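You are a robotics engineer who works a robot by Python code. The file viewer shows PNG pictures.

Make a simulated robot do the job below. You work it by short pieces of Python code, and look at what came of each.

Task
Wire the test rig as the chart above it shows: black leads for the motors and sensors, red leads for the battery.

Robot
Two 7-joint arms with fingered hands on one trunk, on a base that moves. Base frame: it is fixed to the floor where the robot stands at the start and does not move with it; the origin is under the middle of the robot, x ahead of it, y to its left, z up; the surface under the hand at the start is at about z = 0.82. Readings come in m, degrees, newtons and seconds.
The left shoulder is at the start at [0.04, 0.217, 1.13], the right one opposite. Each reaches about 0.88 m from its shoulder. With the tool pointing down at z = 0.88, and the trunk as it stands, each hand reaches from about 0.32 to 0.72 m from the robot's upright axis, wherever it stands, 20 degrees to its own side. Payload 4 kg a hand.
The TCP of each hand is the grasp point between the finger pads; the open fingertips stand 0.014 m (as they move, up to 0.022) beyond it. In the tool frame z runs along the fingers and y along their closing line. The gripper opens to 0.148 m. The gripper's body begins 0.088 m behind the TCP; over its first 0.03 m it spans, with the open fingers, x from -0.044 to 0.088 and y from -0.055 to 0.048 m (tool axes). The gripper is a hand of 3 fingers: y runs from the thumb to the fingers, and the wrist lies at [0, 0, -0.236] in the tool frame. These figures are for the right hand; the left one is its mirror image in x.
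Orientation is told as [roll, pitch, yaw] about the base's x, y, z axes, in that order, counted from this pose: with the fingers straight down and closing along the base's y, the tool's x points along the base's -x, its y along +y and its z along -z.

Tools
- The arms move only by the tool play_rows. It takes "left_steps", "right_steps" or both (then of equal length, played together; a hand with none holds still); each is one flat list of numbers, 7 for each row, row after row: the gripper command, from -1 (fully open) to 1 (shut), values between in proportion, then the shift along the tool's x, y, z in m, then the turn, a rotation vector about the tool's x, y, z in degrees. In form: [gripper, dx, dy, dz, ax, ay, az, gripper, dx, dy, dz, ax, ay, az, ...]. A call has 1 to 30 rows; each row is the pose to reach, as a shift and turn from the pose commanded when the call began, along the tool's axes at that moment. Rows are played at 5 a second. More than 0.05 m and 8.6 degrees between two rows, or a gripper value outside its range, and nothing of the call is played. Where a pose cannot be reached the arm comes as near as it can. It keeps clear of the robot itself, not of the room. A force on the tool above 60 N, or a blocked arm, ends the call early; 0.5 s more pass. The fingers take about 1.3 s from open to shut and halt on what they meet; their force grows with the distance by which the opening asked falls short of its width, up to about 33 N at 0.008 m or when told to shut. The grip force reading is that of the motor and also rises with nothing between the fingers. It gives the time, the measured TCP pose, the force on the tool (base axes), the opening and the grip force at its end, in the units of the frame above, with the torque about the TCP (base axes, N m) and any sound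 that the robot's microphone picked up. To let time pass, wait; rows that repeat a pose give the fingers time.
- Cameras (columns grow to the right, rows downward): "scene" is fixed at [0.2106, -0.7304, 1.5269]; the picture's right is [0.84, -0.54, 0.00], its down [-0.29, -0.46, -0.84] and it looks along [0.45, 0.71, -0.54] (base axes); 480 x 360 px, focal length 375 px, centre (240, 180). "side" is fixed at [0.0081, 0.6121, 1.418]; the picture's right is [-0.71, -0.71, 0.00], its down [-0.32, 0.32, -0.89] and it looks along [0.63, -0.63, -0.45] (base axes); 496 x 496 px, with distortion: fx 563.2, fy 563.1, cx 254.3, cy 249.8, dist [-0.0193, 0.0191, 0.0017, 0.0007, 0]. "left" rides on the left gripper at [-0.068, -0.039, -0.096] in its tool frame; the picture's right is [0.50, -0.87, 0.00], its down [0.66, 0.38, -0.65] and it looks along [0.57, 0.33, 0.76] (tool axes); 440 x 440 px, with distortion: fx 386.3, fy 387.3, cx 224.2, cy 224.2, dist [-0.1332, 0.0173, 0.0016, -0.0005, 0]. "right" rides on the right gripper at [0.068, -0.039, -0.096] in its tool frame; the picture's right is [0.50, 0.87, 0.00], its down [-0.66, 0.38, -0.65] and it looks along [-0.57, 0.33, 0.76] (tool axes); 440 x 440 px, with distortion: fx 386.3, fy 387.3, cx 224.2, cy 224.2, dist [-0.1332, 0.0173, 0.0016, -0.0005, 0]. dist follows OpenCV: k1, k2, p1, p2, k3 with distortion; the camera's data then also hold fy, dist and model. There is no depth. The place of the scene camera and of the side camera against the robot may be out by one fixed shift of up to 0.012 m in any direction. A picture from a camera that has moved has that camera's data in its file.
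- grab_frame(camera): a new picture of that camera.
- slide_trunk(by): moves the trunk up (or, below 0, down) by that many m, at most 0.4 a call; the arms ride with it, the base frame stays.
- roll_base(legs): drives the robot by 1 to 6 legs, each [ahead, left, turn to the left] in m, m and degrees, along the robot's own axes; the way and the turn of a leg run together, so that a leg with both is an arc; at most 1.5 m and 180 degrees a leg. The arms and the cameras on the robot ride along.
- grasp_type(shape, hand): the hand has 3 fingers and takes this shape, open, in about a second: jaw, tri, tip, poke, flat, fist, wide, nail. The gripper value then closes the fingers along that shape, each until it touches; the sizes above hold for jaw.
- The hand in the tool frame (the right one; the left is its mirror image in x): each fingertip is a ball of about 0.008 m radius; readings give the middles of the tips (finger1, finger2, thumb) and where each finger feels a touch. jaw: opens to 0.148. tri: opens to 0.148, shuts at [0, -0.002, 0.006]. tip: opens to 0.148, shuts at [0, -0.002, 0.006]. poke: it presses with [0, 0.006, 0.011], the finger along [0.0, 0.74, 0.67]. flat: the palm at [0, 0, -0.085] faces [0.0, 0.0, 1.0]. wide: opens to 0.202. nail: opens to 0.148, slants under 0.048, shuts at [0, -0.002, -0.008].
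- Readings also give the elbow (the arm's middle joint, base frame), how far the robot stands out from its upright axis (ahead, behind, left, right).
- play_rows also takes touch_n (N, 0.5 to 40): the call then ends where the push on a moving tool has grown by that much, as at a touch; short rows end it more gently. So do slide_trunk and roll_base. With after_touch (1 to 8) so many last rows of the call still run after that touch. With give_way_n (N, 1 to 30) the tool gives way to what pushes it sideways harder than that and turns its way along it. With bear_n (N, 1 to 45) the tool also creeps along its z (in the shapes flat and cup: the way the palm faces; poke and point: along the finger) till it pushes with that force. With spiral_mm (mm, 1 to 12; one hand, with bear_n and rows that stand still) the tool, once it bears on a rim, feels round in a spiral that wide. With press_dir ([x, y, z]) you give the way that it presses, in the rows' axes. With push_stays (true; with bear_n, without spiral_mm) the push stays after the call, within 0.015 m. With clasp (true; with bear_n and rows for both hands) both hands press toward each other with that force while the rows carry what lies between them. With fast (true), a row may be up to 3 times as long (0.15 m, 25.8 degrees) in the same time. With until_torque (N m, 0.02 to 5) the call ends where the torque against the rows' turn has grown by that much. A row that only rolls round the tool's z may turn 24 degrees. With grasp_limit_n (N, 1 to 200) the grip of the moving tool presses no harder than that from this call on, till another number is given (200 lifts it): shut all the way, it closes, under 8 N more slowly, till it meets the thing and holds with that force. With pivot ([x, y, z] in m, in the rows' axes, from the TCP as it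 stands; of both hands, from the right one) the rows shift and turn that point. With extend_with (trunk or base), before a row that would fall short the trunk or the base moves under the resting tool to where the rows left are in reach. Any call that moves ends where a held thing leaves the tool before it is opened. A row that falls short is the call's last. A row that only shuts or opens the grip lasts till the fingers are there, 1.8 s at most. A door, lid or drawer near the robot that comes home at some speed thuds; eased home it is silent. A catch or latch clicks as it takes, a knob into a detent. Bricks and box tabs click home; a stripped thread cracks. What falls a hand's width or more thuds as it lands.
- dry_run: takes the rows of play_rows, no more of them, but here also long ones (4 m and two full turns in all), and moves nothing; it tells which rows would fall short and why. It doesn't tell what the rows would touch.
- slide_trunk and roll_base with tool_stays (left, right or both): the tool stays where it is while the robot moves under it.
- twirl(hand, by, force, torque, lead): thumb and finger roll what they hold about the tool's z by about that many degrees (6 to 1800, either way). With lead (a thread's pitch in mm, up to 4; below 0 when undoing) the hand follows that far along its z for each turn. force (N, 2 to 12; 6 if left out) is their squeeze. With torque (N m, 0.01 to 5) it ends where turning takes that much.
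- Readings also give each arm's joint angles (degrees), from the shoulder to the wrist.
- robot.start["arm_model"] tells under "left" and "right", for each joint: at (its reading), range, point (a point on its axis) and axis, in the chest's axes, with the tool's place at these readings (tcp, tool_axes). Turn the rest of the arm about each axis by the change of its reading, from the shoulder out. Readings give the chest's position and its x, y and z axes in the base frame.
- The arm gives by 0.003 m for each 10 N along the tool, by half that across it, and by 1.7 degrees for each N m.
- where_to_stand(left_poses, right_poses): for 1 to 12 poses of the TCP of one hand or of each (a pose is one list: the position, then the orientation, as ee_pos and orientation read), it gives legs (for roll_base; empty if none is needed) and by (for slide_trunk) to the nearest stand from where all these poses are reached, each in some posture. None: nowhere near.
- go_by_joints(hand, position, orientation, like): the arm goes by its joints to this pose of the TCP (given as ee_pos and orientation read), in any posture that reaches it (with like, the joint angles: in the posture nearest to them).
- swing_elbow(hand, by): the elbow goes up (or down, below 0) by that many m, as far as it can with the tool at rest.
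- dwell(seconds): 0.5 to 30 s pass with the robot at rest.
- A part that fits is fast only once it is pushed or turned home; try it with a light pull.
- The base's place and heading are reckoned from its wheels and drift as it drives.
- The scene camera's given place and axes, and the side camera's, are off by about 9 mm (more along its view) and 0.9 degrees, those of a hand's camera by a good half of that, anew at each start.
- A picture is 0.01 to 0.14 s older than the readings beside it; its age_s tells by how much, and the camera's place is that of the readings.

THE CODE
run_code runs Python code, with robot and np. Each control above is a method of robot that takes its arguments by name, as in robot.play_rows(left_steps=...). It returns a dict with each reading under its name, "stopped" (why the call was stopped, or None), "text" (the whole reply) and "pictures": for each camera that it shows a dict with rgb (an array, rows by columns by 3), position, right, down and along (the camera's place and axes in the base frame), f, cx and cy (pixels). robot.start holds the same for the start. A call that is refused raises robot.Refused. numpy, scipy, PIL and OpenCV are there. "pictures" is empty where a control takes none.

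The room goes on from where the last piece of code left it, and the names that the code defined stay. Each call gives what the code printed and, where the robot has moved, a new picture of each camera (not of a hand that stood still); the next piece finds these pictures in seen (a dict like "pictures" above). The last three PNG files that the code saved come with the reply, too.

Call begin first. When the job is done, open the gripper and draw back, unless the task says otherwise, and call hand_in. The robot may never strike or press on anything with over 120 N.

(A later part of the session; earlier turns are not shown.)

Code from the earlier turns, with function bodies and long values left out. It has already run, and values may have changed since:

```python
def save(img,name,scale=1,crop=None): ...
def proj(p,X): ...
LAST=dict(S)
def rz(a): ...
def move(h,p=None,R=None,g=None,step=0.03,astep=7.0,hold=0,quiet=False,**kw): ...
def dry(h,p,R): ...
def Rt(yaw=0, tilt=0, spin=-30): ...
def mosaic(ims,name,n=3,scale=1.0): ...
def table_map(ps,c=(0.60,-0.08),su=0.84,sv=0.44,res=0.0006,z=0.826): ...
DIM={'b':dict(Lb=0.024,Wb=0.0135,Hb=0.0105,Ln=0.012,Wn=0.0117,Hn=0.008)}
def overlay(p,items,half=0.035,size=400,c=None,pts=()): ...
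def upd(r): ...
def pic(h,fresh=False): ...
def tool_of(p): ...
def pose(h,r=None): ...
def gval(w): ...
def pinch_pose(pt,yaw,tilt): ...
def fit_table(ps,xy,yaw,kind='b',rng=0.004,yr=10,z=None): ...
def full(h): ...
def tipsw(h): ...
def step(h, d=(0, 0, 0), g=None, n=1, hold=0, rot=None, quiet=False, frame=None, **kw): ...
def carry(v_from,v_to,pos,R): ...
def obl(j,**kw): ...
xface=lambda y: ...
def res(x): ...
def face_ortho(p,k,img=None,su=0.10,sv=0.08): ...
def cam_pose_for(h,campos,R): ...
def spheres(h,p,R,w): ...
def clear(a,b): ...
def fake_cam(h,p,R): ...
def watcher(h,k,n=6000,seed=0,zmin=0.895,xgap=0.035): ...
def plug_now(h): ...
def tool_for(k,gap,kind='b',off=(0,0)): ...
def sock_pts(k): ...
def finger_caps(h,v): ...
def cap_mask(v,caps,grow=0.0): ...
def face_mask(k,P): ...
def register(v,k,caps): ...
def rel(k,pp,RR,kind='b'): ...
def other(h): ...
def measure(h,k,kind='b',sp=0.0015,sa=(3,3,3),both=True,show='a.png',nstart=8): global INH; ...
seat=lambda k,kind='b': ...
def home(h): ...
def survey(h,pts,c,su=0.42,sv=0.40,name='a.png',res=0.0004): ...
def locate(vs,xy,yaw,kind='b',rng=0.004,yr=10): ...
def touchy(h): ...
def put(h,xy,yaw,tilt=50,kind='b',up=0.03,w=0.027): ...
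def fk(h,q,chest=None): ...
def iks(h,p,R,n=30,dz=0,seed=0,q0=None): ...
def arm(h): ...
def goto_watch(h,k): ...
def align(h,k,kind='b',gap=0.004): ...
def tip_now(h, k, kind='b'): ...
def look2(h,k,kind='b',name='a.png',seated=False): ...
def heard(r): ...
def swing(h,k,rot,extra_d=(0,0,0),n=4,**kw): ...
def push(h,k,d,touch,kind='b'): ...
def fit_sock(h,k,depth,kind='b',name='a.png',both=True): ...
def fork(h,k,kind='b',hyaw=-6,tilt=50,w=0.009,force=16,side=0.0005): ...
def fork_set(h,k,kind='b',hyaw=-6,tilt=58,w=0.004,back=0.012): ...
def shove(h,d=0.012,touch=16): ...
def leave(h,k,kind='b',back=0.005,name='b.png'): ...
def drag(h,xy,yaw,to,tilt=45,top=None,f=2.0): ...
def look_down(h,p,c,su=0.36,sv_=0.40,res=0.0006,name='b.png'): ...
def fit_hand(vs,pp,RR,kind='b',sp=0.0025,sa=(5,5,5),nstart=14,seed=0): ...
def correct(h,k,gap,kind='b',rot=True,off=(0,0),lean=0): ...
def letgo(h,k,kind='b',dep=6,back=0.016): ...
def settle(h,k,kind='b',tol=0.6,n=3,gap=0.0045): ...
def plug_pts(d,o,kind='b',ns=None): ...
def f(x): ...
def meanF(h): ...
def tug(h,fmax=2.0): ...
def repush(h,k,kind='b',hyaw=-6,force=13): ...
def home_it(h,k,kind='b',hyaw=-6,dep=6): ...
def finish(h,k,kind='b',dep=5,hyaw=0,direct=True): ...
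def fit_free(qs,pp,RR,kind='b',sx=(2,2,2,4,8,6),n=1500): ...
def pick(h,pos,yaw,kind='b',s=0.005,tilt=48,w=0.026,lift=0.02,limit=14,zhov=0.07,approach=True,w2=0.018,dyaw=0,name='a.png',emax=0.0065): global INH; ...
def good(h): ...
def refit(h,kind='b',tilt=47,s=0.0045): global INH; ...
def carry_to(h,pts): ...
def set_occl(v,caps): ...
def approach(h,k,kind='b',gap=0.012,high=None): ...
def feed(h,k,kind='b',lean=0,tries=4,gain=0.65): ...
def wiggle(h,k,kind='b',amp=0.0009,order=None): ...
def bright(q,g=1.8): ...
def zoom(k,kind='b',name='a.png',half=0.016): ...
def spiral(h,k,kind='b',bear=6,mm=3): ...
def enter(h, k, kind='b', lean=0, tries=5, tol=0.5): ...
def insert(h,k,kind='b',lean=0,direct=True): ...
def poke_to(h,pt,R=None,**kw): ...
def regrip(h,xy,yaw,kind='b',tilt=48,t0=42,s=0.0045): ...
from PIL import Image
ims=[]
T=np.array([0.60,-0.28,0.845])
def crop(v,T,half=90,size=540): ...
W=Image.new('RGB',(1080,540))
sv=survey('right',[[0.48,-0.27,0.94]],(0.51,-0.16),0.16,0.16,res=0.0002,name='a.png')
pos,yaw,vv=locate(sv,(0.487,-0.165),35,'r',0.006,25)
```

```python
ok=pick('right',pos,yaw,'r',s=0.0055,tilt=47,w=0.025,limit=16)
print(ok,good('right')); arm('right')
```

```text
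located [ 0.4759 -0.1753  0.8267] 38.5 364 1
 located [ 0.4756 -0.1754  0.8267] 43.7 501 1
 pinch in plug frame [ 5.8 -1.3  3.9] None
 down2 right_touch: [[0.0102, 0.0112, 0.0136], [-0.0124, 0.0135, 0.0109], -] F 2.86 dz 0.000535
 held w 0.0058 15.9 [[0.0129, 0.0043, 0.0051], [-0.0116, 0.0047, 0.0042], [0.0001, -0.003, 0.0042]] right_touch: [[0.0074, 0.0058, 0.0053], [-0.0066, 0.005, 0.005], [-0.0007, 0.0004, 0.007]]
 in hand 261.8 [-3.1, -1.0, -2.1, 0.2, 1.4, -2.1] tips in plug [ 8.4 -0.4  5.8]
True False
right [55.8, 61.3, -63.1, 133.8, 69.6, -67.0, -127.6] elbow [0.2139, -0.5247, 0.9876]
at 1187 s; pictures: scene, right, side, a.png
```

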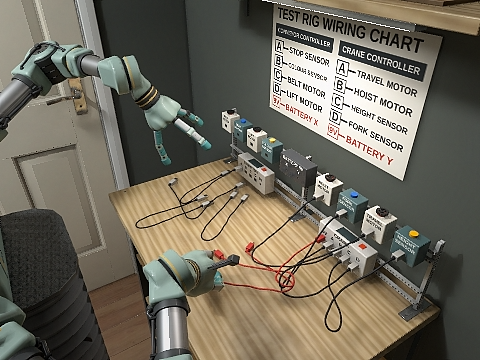

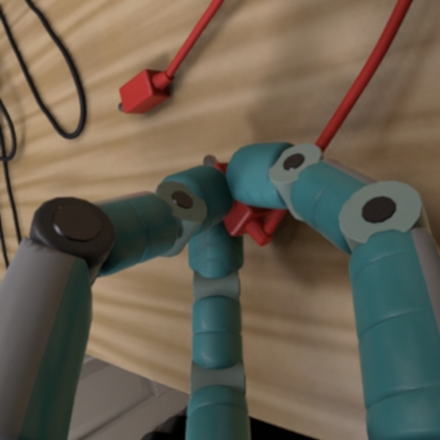

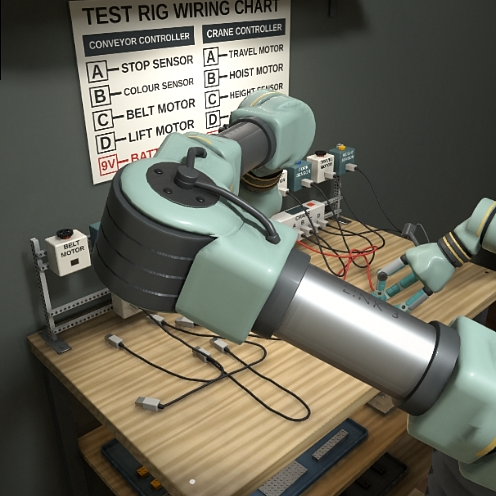

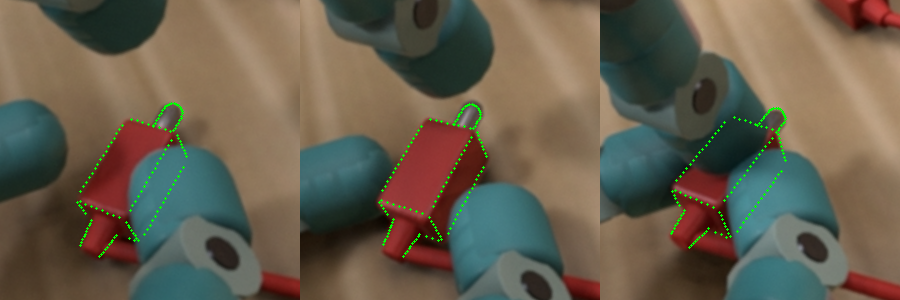

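```python
ok=regrip('right',(0.475,-0.20),25,'r',tilt=47,t0=47,s=0.004)
print(ok,good('right'))
```

```text
put [-1.5507  1.7241  2.4215] right_touch: [[0.0067, 0.0052, 0.0043], [-0.0074, 0.0057, 0.0052], [0.0001, 0.0015, 0.0069]]
 located [ 0.462  -0.1965  0.8267] 11.3 293 1
 located [ 0.4606 -0.1916  0.8267] -1.8 257 1
  >> right hand out of reach, approached as far as the arm can: row 1 (row 1: joint 4 at its end (1 is at the shoulder); short by 0.004 m and 2.0 degrees)
 located [ 0.4605 -0.1913  0.8267] -1.2 274 1
 pinch in plug frame [ 7.6 -4.3 14.6] right_touch: [[0.0148, 0.0136, 0.0139], -, -]
bad place
False True
at 1198 s; pictures: scene, right, side, b.png
```

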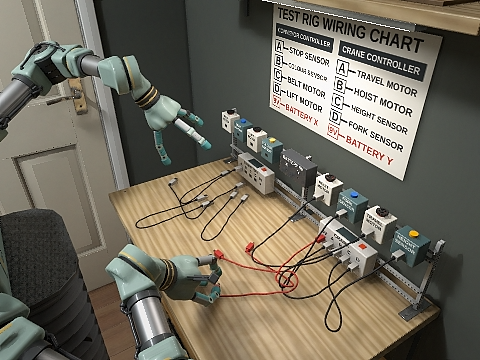

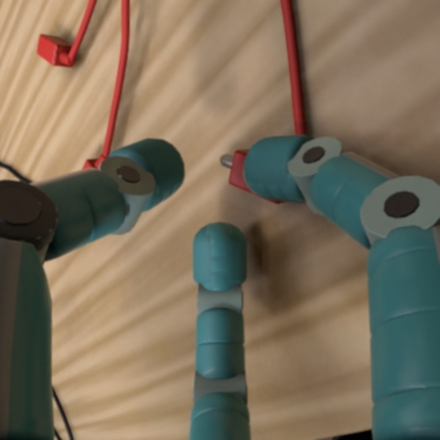

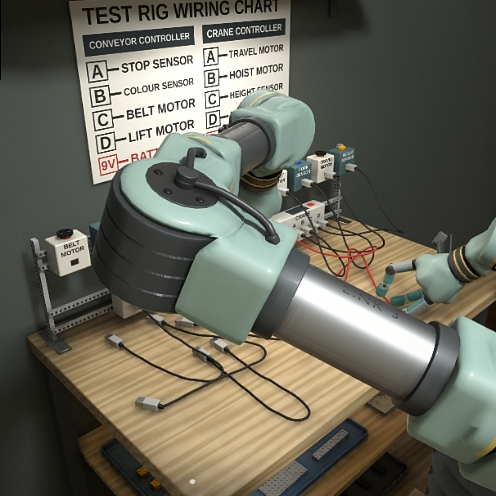

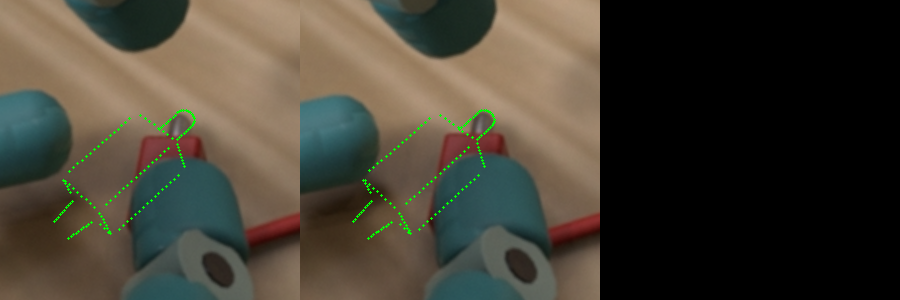

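```python
step('right',(0,0,0.04),n=5,quiet=True)
sv=survey('right',[[0.47,-0.28,0.94]],(0.50,-0.18),0.16,0.16,res=0.0002,name='a.png')
pos,yaw,vv=locate(sv,(0.477,-0.195),35,'r',0.008,25)
mosaic([overlay(vv[0],[(pos,rz(yaw),DIM['r'],'r')],0.03,500)],'b.png',1)
```

```text
>> right hand out of reach, approached as far as the arm can: row 2 (row 2: joint 4 at its end (1 is at the shoulder); short by 0.008 m and 0.0 degrees)
 located [ 0.4647 -0.2098  0.8267] 37.7 599 1
at 1201 s; pictures: scene, right, side, a.png, b.png
```

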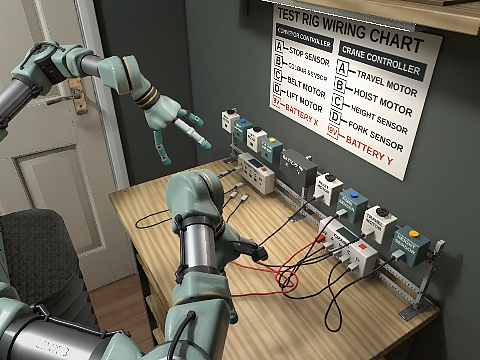

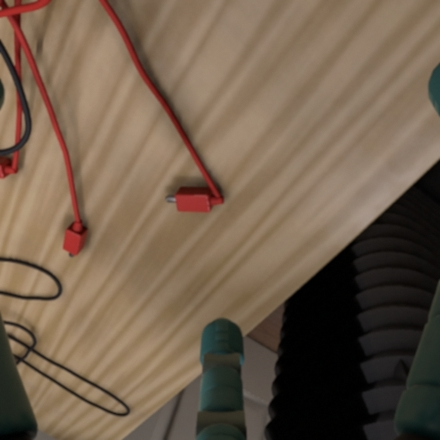

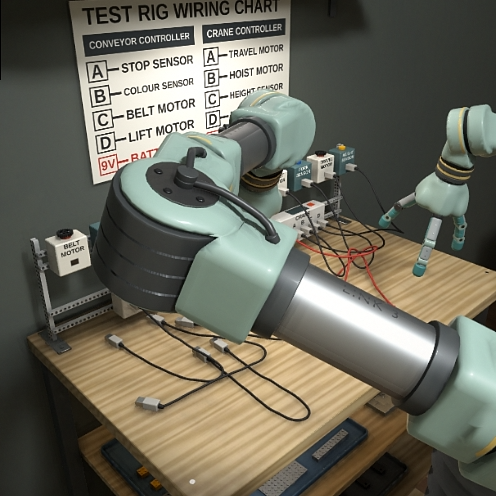

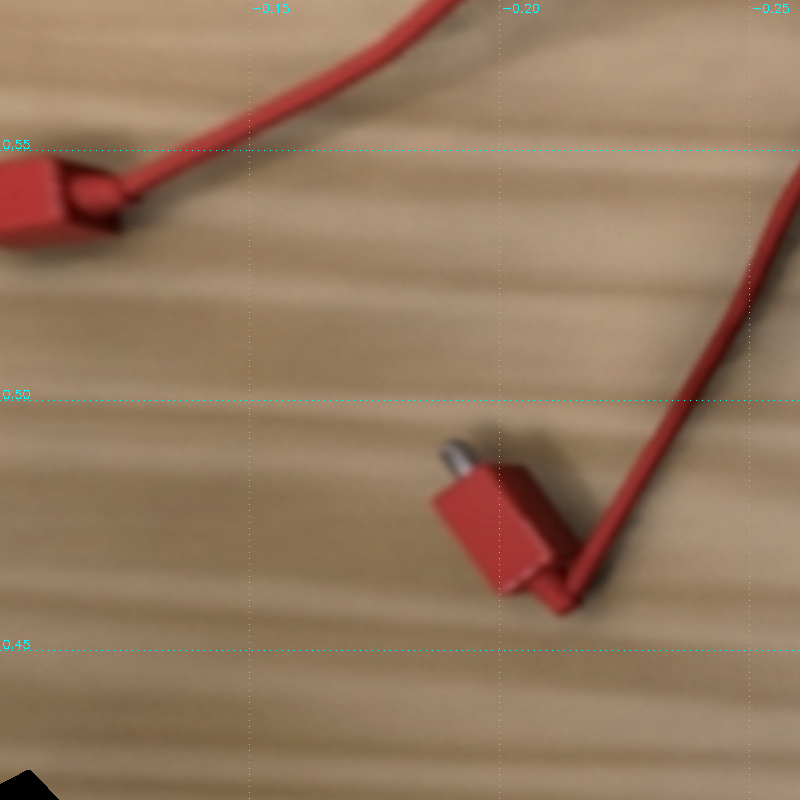

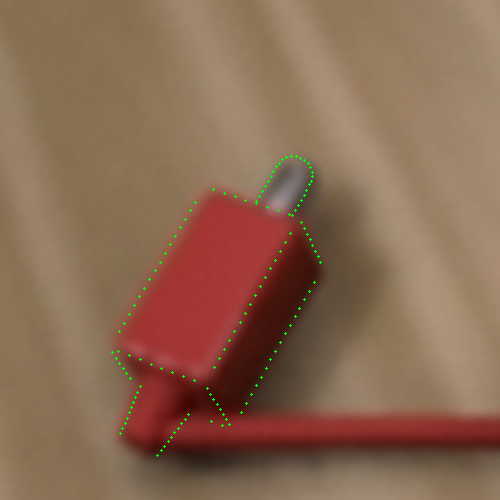

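```python
ok=pick('right',pos,yaw,'r',s=0.010,tilt=45,w=0.025,limit=16)
print(ok,good('right')); arm('right')
```

```text
located [ 0.4667 -0.2117  0.8267] 34.5 307 1
 located [ 0.4657 -0.21    0.8267] 36.1 545 1
 pinch in plug frame [ 9.4 -0.7  3.4] None
 down2 right_touch: [-, [-0.0094, 0.0113, 0.0136], -] F 2.36 dz 0.00066
 held w 0.0056 15.6 [[0.0118, 0.0046, 0.0048], [-0.0118, 0.0046, 0.0053], [-0.0008, -0.0035, 0.0045]] right_touch: [[0.0071, 0.005, 0.0058], [-0.0073, 0.0044, 0.0048], [0.0008, 0.0015, 0.0066]]
 in hand 282.2 [-0.7, -2.1, -1.9, -2.3, 3.7, -5.5] tips in plug [10.5  0.1  5. ]
True False
right [43.5, 62.0, -46.8, 134.3, 75.6, -74.7, -130.8] elbow [0.1855, -0.5287, 0.9659]
at 1220 s; pictures: scene, right, side, a.png
```

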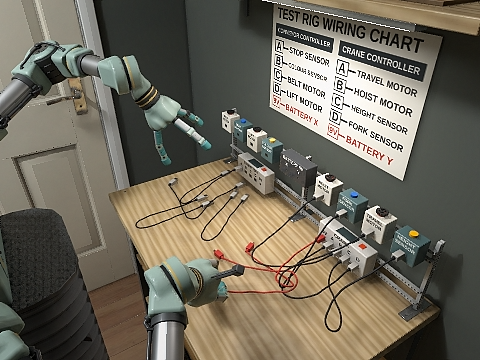

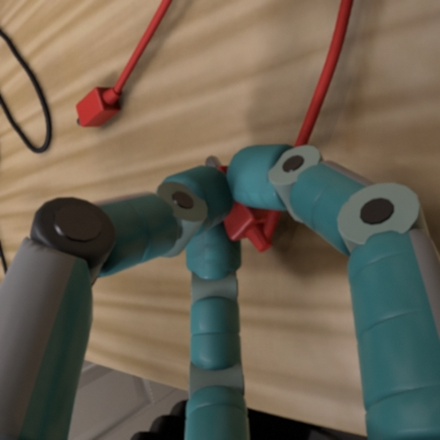

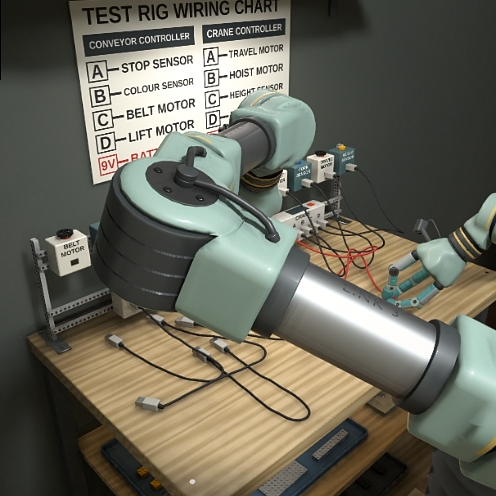

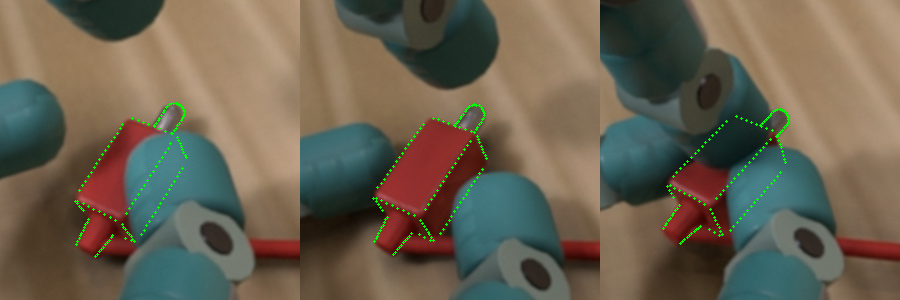

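```python
ok=carry_to('right',[([0.47,-0.30,0.85],30),([0.48,-0.38,0.85],15),([0.50,-0.46,0.85],5)])
print(ok)
move('left',[0.55,-0.02,1.02],Rt(-20,20,90),quiet=True,hold=1)
v=pic('left'); print(proj(v,T)); crop(v,np.array([0.59,-0.26,0.845]),110,880).save('a.png')
```

```text
at [0.47, -0.3, 0.85] F [ 0.01 -0.03  0.05] w 0.0055
 at [0.48, -0.38, 0.85] F [-0.05  0.   -0.29] w 0.0055
 at [0.5, -0.46, 0.85] F [ 0.12 -0.16 -0.05] w 0.0055
True
[[393.6039 207.5267]]
at 1235 s; pictures: scene, right, left, side, a.png
```

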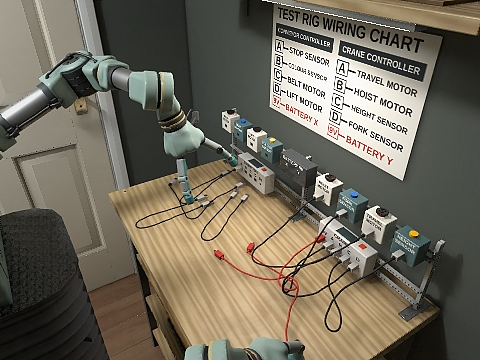

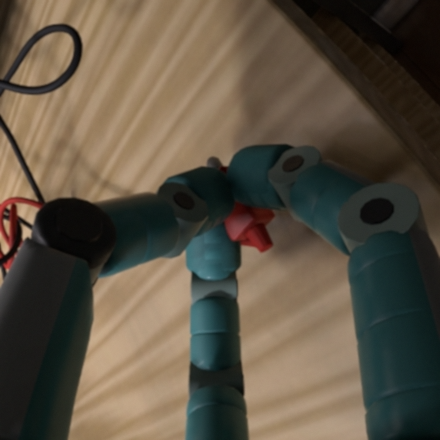

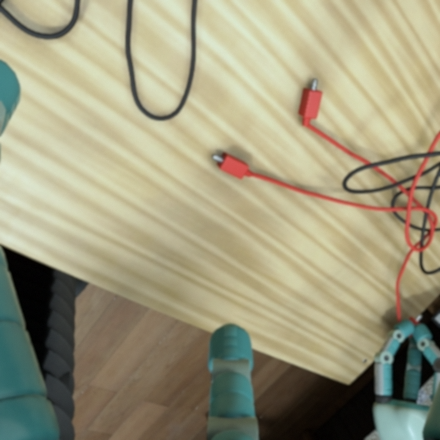

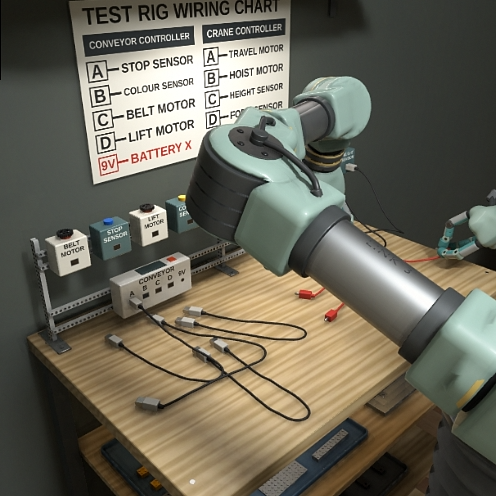

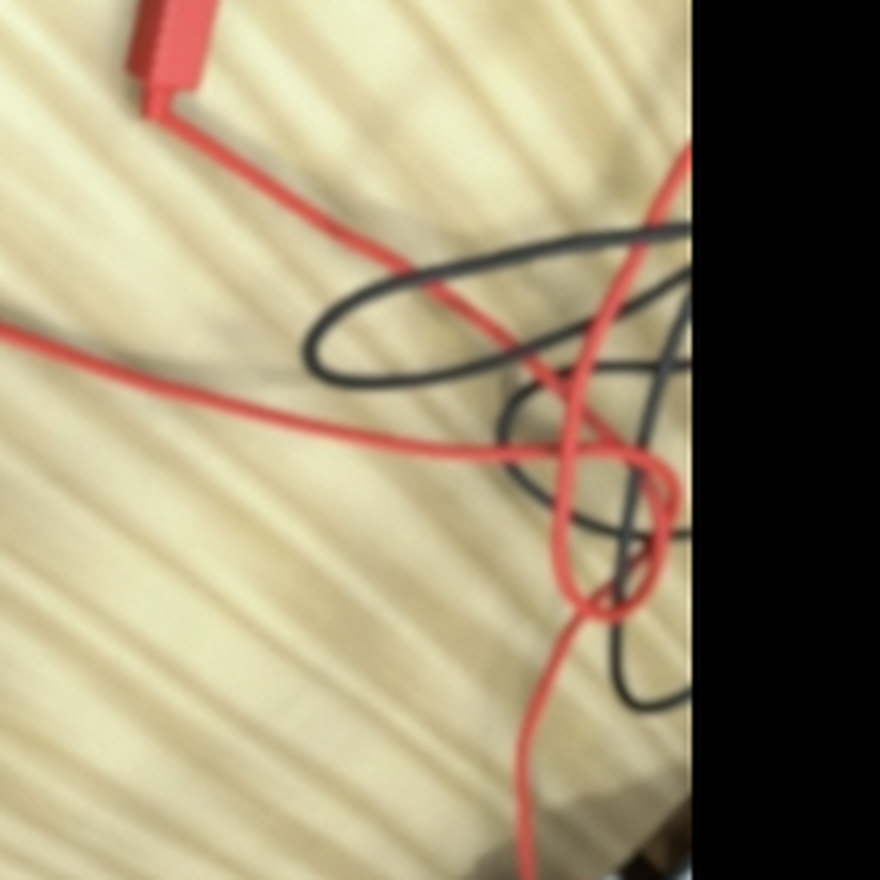

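```python
put('right',(0.52,-0.46),-10,tilt=45,up=0.03)
move('right',[0.48,-0.42,0.98],Rt(0,15,90),g=-1,quiet=True)
home('left')
sv=survey('right',[[0.50,-0.25,0.97]],(0.56,-0.15),0.2,0.2,res=0.00025,name='a.png')
```

```text
put [-0.3562 -0.5855  3.9195] right_touch: [[0.0069, 0.0056, 0.0052], [-0.0068, 0.0038, 0.0049], [0.0001, 0.0017, 0.0063]]
at 1248 s; pictures: scene, right, left, side, a.png
```

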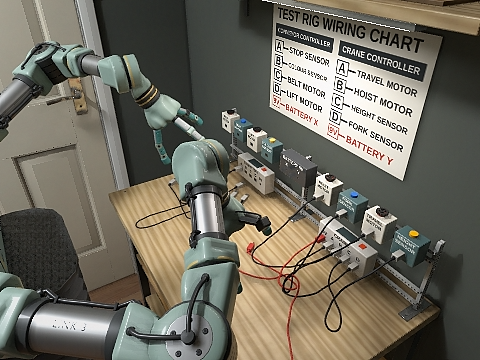

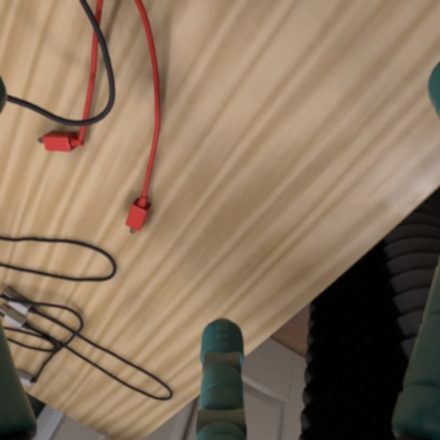

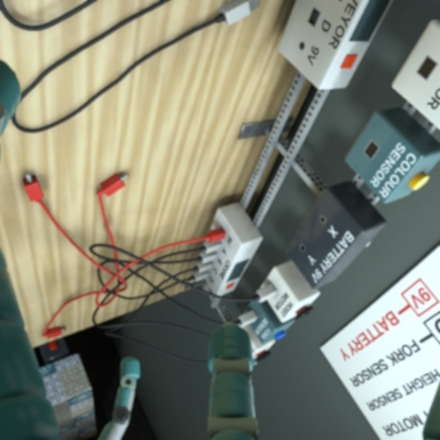

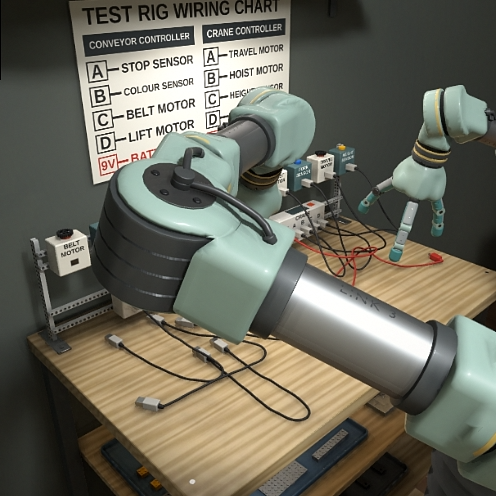

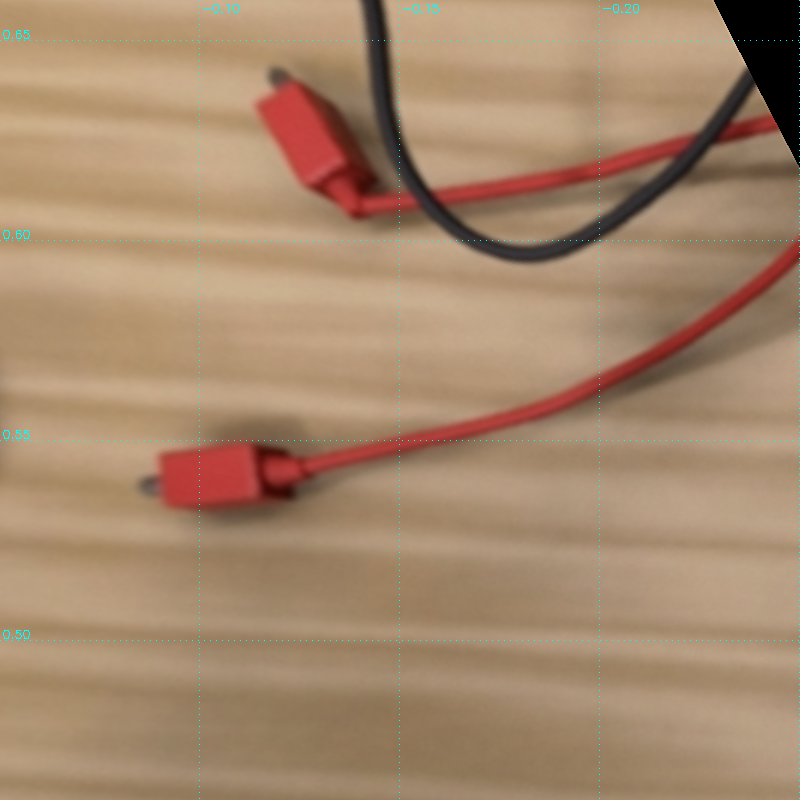

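```python
pos,yaw,vv=locate(sv,(0.540,-0.103),93,'r',0.006,15)
print(dry('right',*pinch_pose([pos[0],pos[1]-0.02,0.89],yaw,47)))
```

```text
located [ 0.5418 -0.1194  0.8267] 96.5 652 1
every row is in reach
right fingertips at the last pose, as now bent (base frame): [[0.614, -0.154, 0.865], [0.473, -0.17, 0.865], [0.534, -0.079, 0.955]]
at 1248 s; pictures: scene, side
```

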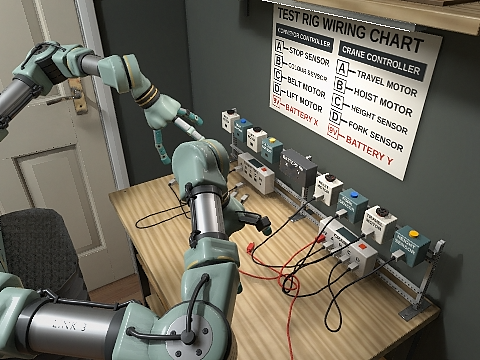

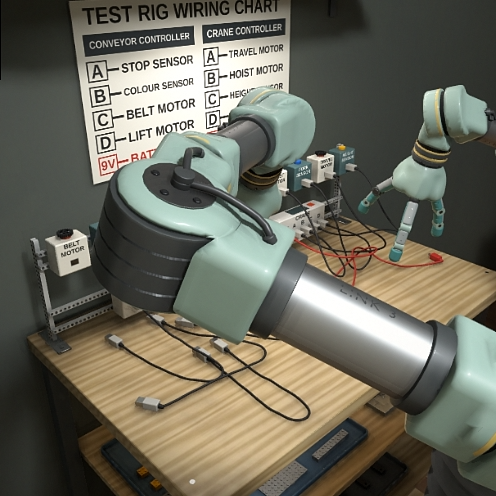

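```python
step('right',g=gval(0.025),hold=4,quiet=True)
ok=pick('right',pos,yaw,'r',s=0.004,tilt=47,w=0.025,limit=16)
print(ok,good('right')); arm('right')
```

```text
located [ 0.5418 -0.1201  0.8267] 97.2 319 1
 located [ 0.5431 -0.1201  0.8267] 97.9 544 1
 pinch in plug frame [ 4.7 -0.1  2.4] right_touch: [[0.0156, 0.0141, 0.0142], [-0.0152, 0.0133, 0.0143], -]
 down2 right_touch: [[0.0126, 0.0117, 0.0121], [-0.0127, 0.0127, 0.0128], -] F 3.69 dz 0.0003275
 held w 0.0077 16.5 [[0.012, 0.0064, 0.0049], [-0.0116, 0.005, 0.0047], [0.0007, -0.0041, 0.0027]] right_touch: [[0.0067, 0.0055, 0.0052], [-0.0075, 0.0053, 0.0054], [-0.0005, -0.0005, 0.0072]]
 in hand 344.2 [-0.5, 1.2, -1.9, 1.4, 1.9, 3.1] tips in plug [3.6 0.  4.2]
True True
right [47.3, 12.7, -5.1, 82.3, 140.6, -159.4, -171.5] elbow [0.3218, -0.2958, 0.8678]
at 1271 s; pictures: scene, right, side, a.png
```

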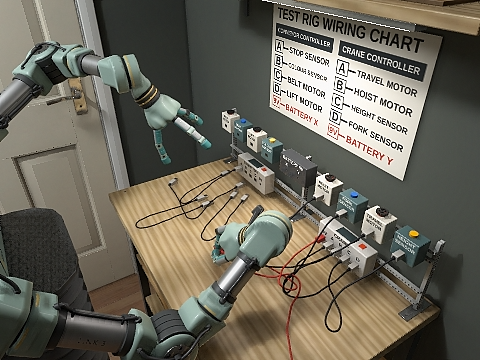

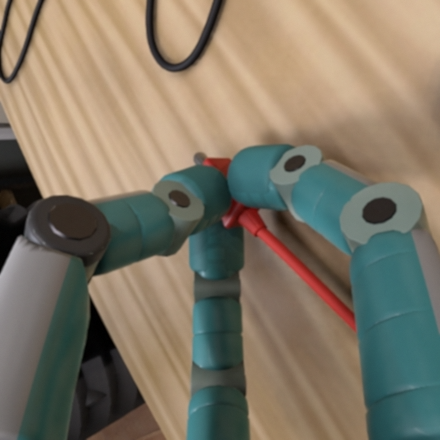

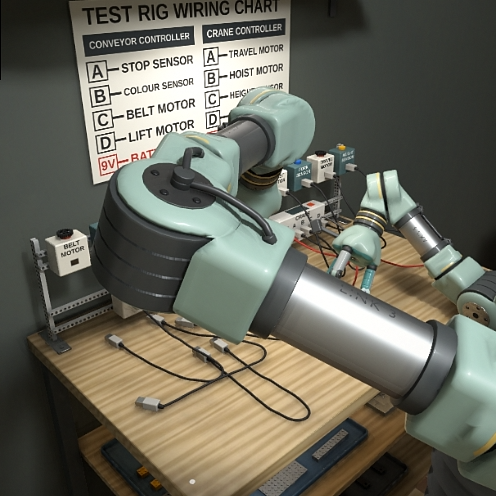

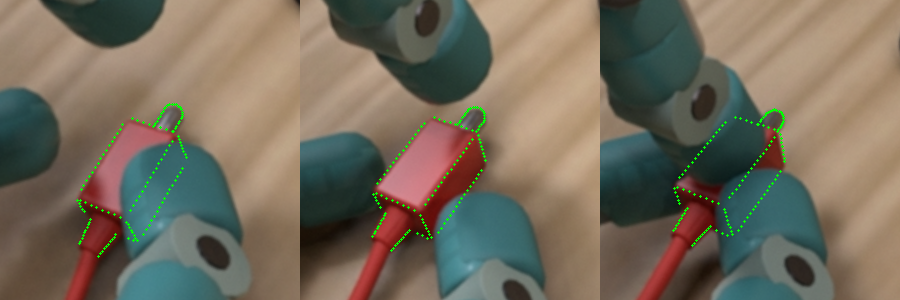

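```python
move('left',[0.56,0.28,1.08],quiet=True)
for pt,yw in [([0.54,-0.115,0.87],88),([0.54,-0.105,0.885],70),([0.54,-0.09,0.89],50)]:
    ok=carry_to('right',[(pt,yw)]); arm('right')
    if not ok: break
```

```text
at [0.54, -0.115, 0.87] F [-0.06 -0.23  0.01] w 0.0067
right [45.3, 12.6, -2.1, 91.1, 135.8, -154.6, -164.9] elbow [0.3147, -0.2951, 0.86]
 at [0.54, -0.105, 0.885] F [0.03 0.12 0.02] w 0.0067
right [41.1, 9.8, -0.5, 105.4, 119.3, -146.6, -154.0] elbow [0.2987, -0.2758, 0.8413]
 at [0.54, -0.09, 0.89] F [ 0.63  0.13 -0.2 ] w 0.0067
right [37.9, 7.6, -5.6, 118.9, 99.8, -140.5, -138.6] elbow [0.2849, -0.2614, 0.8222]
at 1279 s; pictures: scene, right, left, side
```

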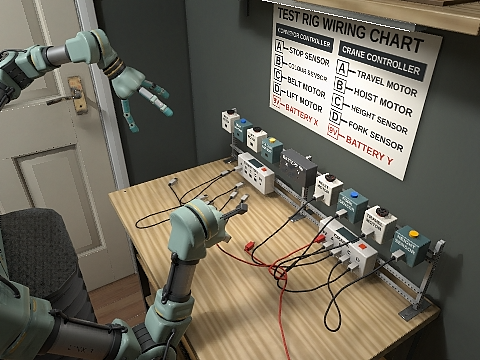

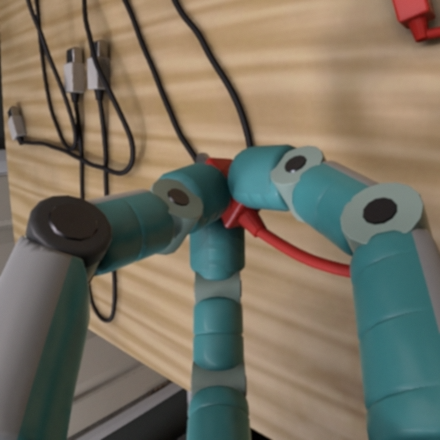

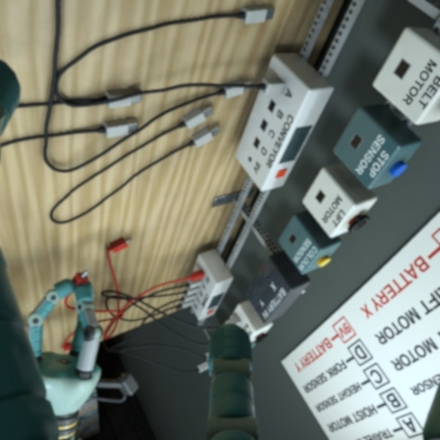

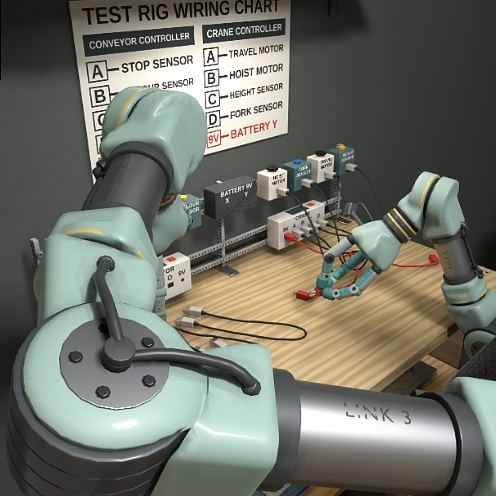

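```python
r=upd(robot.swing_elbow(hand='right',by=0.22)); print(r['stopped'], r['text'][:300]); arm('right'); print(LAST['right_width'],good('right'))
```

```text
None t: 1281.8
left_ee_pos: [0.5603, 0.2773, 1.0796]
left_orientation: [-19.0, 29.6, 124.8]
left_contact_force: [-0.1, 0.6, -1.2]
left_torque: [-0.01, -0.02, -0.04]
left_width: 0.1475
left_finger_force: 0.1
left_shape: jaw
left_fingertips: [[-0.0705, 0.0413, 0.0061], [0.0712, 0.0409, 0.0054], [0.0, -0.08
right [77.1, 48.6, -77.9, 119.0, 81.3, -59.8, -139.2] elbow [0.2965, -0.469, 1.0335]
0.0067 True
at 1282 s; pictures: scene, side
```

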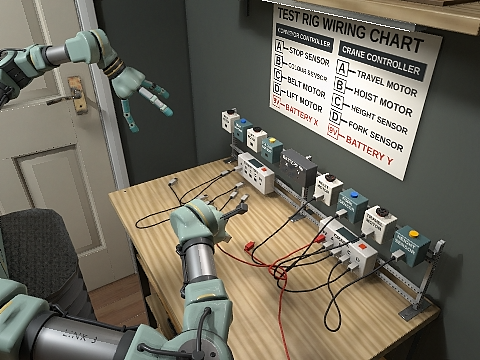

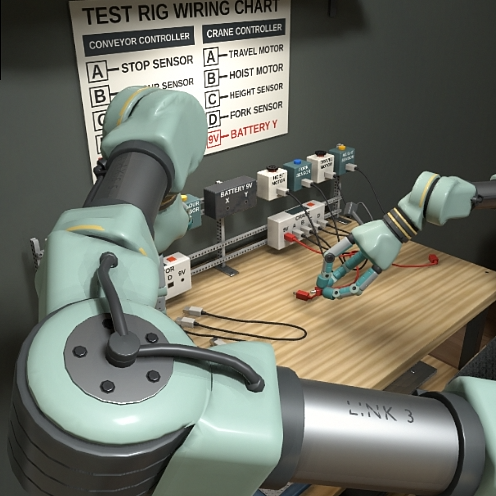

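```python
def scene_crop(box=(220,190,400,360),k=5):
    a=robot.grab_frame(camera='scene')['pictures']['scene']['rgb']; im=Image.fromarray(a).crop(box); return im.resize((im.width*k,im.height*k),Image.LANCZOS)
print(dry('right',*pinch_pose([0.52,0.17,0.92],55,48)))
ims=[]
for pt in [[0.54,-0.03,0.895],[0.535,0.03,0.90]]:
    ok=carry_to('right',[(pt,52)]); ims.append(scene_crop(k=4)); arm('right')
    if not ok: break
W=Image.new('RGB',(720*len(ims),680)); [W.paste(im,(720*i,0)) for i,im in enumerate(ims)]; W.save('a.png')
```

```text
every row is in reach
right fingertips at the last pose, as now bent (base frame): [[0.53, 0.162, 0.921], [0.51, 0.176, 0.921], [0.523, 0.174, 0.93]]
 at [0.54, -0.03, 0.895] F [-0.18 -0.19 -0.18] w 0.0067
right [78.5, 40.2, -78.9, 117.3, 79.2, -63.1, -133.2] elbow [0.3332, -0.4267, 1.035]
 at [0.535, 0.03, 0.9] F [ 0.42 -0.49  0.03] w 0.0067
right [79.7, 30.6, -80.1, 115.4, 74.6, -67.5, -123.7] elbow [0.3663, -0.3754, 1.0324]
at 1288 s; pictures: scene, right, side, a.png
```

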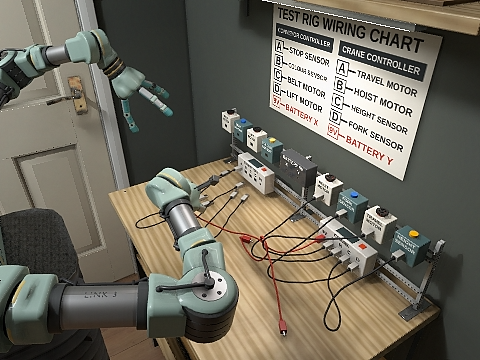

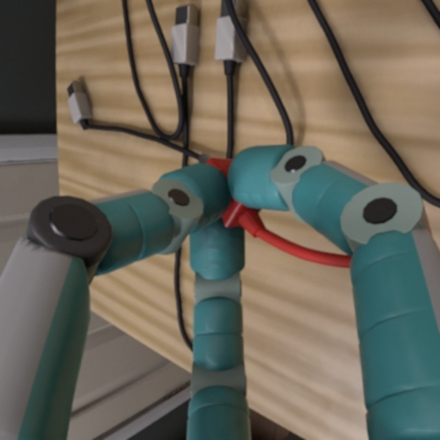

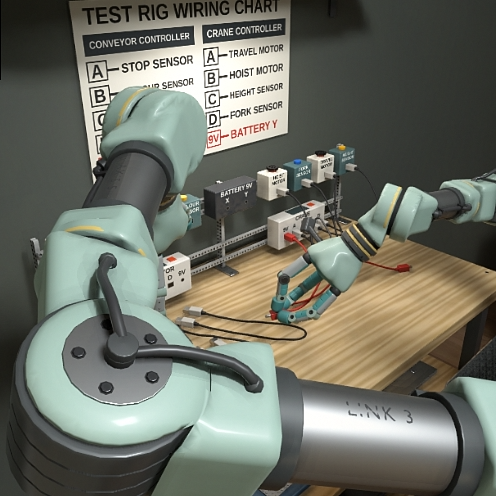

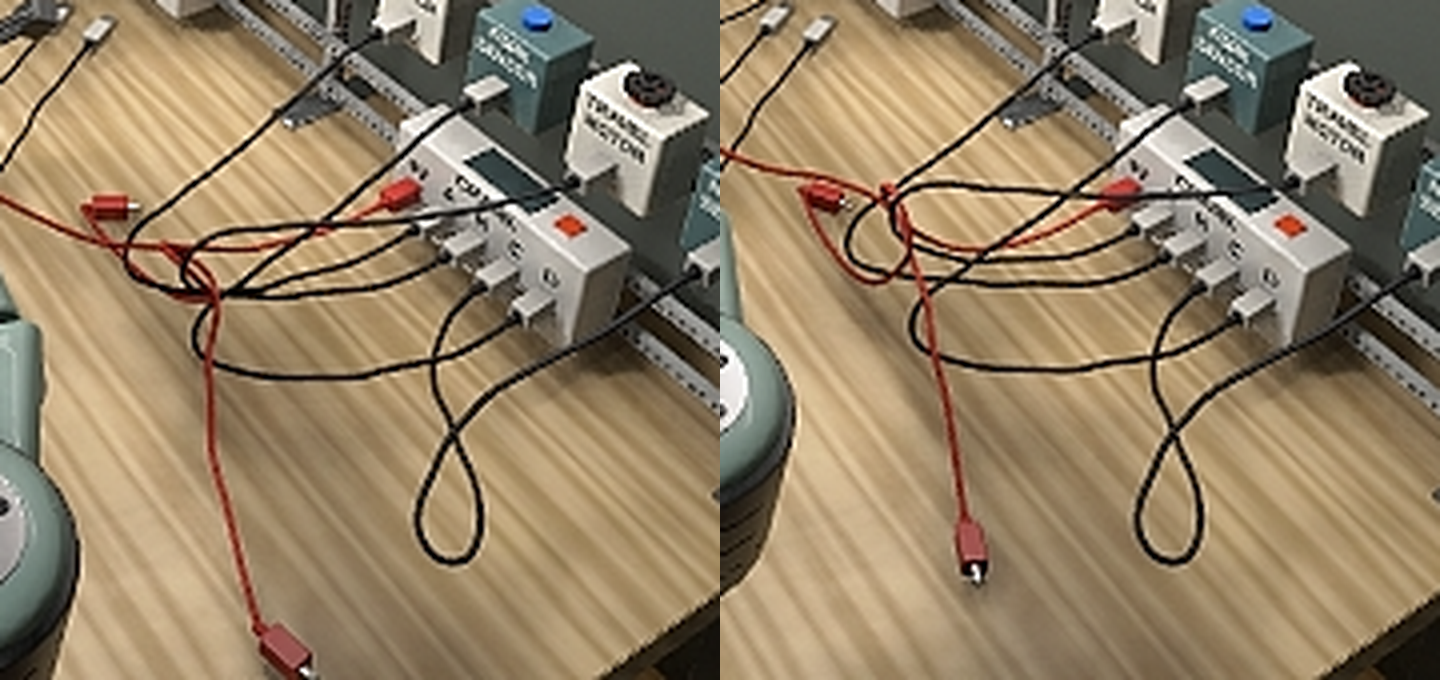

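```python
ims=[]
for pt in [[0.53,0.08,0.90],[0.525,0.125,0.90],[0.52,0.17,0.90]]:
    ok=carry_to('right',[(pt,55)]); ims.append(scene_crop((200,190,380,340),k=3)); arm('right')
    if not ok or np.linalg.norm(meanF('right'))>2: break
W=Image.new('RGB',(540*len(ims),450)); [W.paste(im,(540*i,0)) for i,im in enumerate(ims)]; W.save('a.png')
```

```text
at [0.53, 0.08, 0.9] F [ 0.21 -0.06 -0.17] w 0.0067
right [80.7, 24.1, -81.1, 112.1, 74.6, -68.0, -123.1] elbow [0.3806, -0.3399, 1.0349]
 at [0.525, 0.125, 0.9] F [-0.09 -0.43 -0.01] w 0.0068
right [80.8, 16.9, -82.1, 108.7, 71.6, -69.8, -118.4] elbow [0.3945, -0.2949, 1.0364]
 at [0.52, 0.17, 0.9] F [-0.17 -0.04  0.04] w 0.0068
right [81.5, 10.2, -82.9, 104.4, 70.4, -71.1, -115.4] elbow [0.4016, -0.2507, 1.0375]
at 1297 s; pictures: scene, right, side, a.png
```

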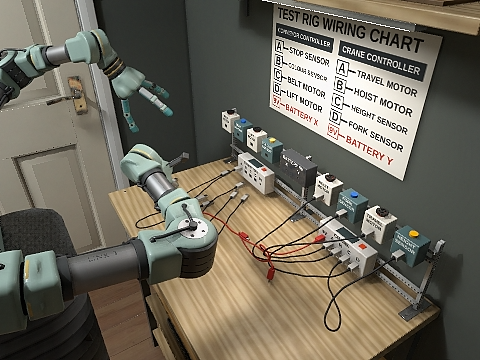

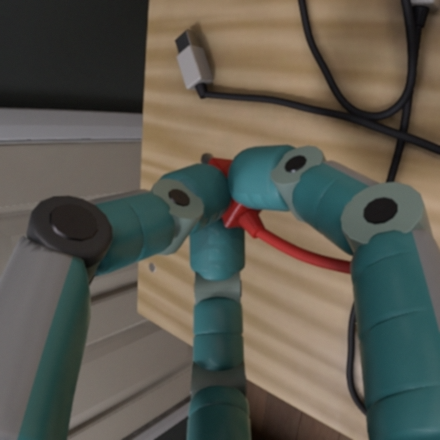

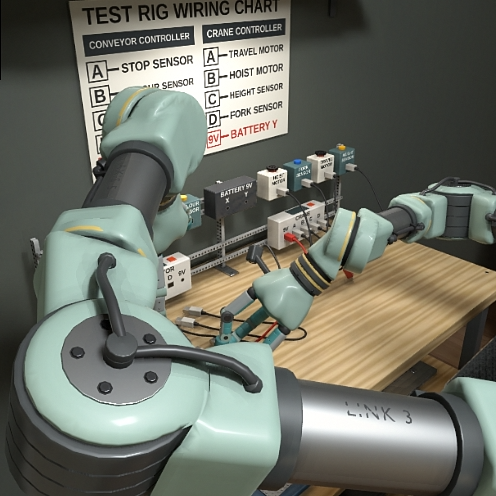

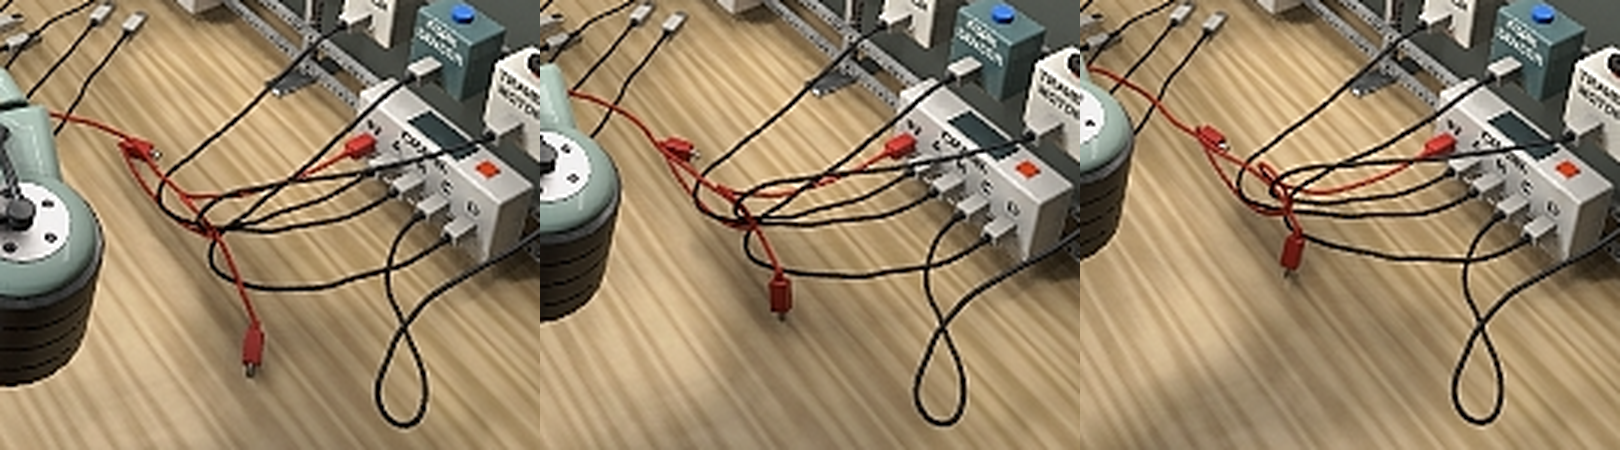

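```python
print(dry('left',[0.56,0.42,1.12],pose('left')[1]))
move('left',[0.56,0.42,1.12],quiet=True)
print(dry('right',*pinch_pose([0.49,0.29,0.91],60,48)))
ims=[]
for pt in [[0.515,0.20,0.90],[0.51,0.23,0.90],[0.50,0.26,0.905]]:
    ok=carry_to('right',[(pt,58)]); ims.append(scene_crop((200,190,380,340),k=3)); arm('right')
    if not ok or np.linalg.norm(meanF('right'))>2: break
W=Image.new('RGB',(540*len(ims),450)); [W.paste(im,(540*i,0)) for i,im in enumerate(ims)]; W.save('a.png')
```

```text
every row is in reach
left fingertips at the last pose, as now bent (base frame): [[0.501, 0.442, 1.069], [0.571, 0.341, 1.141], [0.62, 0.474, 1.14]]
every row is in reach
right fingertips at the last pose, as now bent (base frame): [[0.501, 0.285, 0.911], [0.48, 0.297, 0.911], [0.494, 0.296, 0.919]]
 at [0.515, 0.2, 0.9] F [-0.26 -0.08 -0.14] w 0.0068
right [80.7, 6.1, -82.4, 100.3, 70.7, -69.6, -119.1] elbow [0.4024, -0.224, 1.0339]
 at [0.51, 0.23, 0.9] F [ 0.06 -0.42  0.11] w 0.0068
right [81.4, 1.9, -82.9, 96.7, 71.3, -69.9, -118.7] elbow [0.4028, -0.2001, 1.0376]
 at [0.5, 0.26, 0.905] F [ 0.03  0.1  -0.17] w 0.0068
right [82.0, -3.0, -83.2, 93.3, 70.3, -70.4, -116.8] elbow [0.4016, -0.1674, 1.0415]
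at 1305 s; pictures: scene, right, left, side, a.png
```

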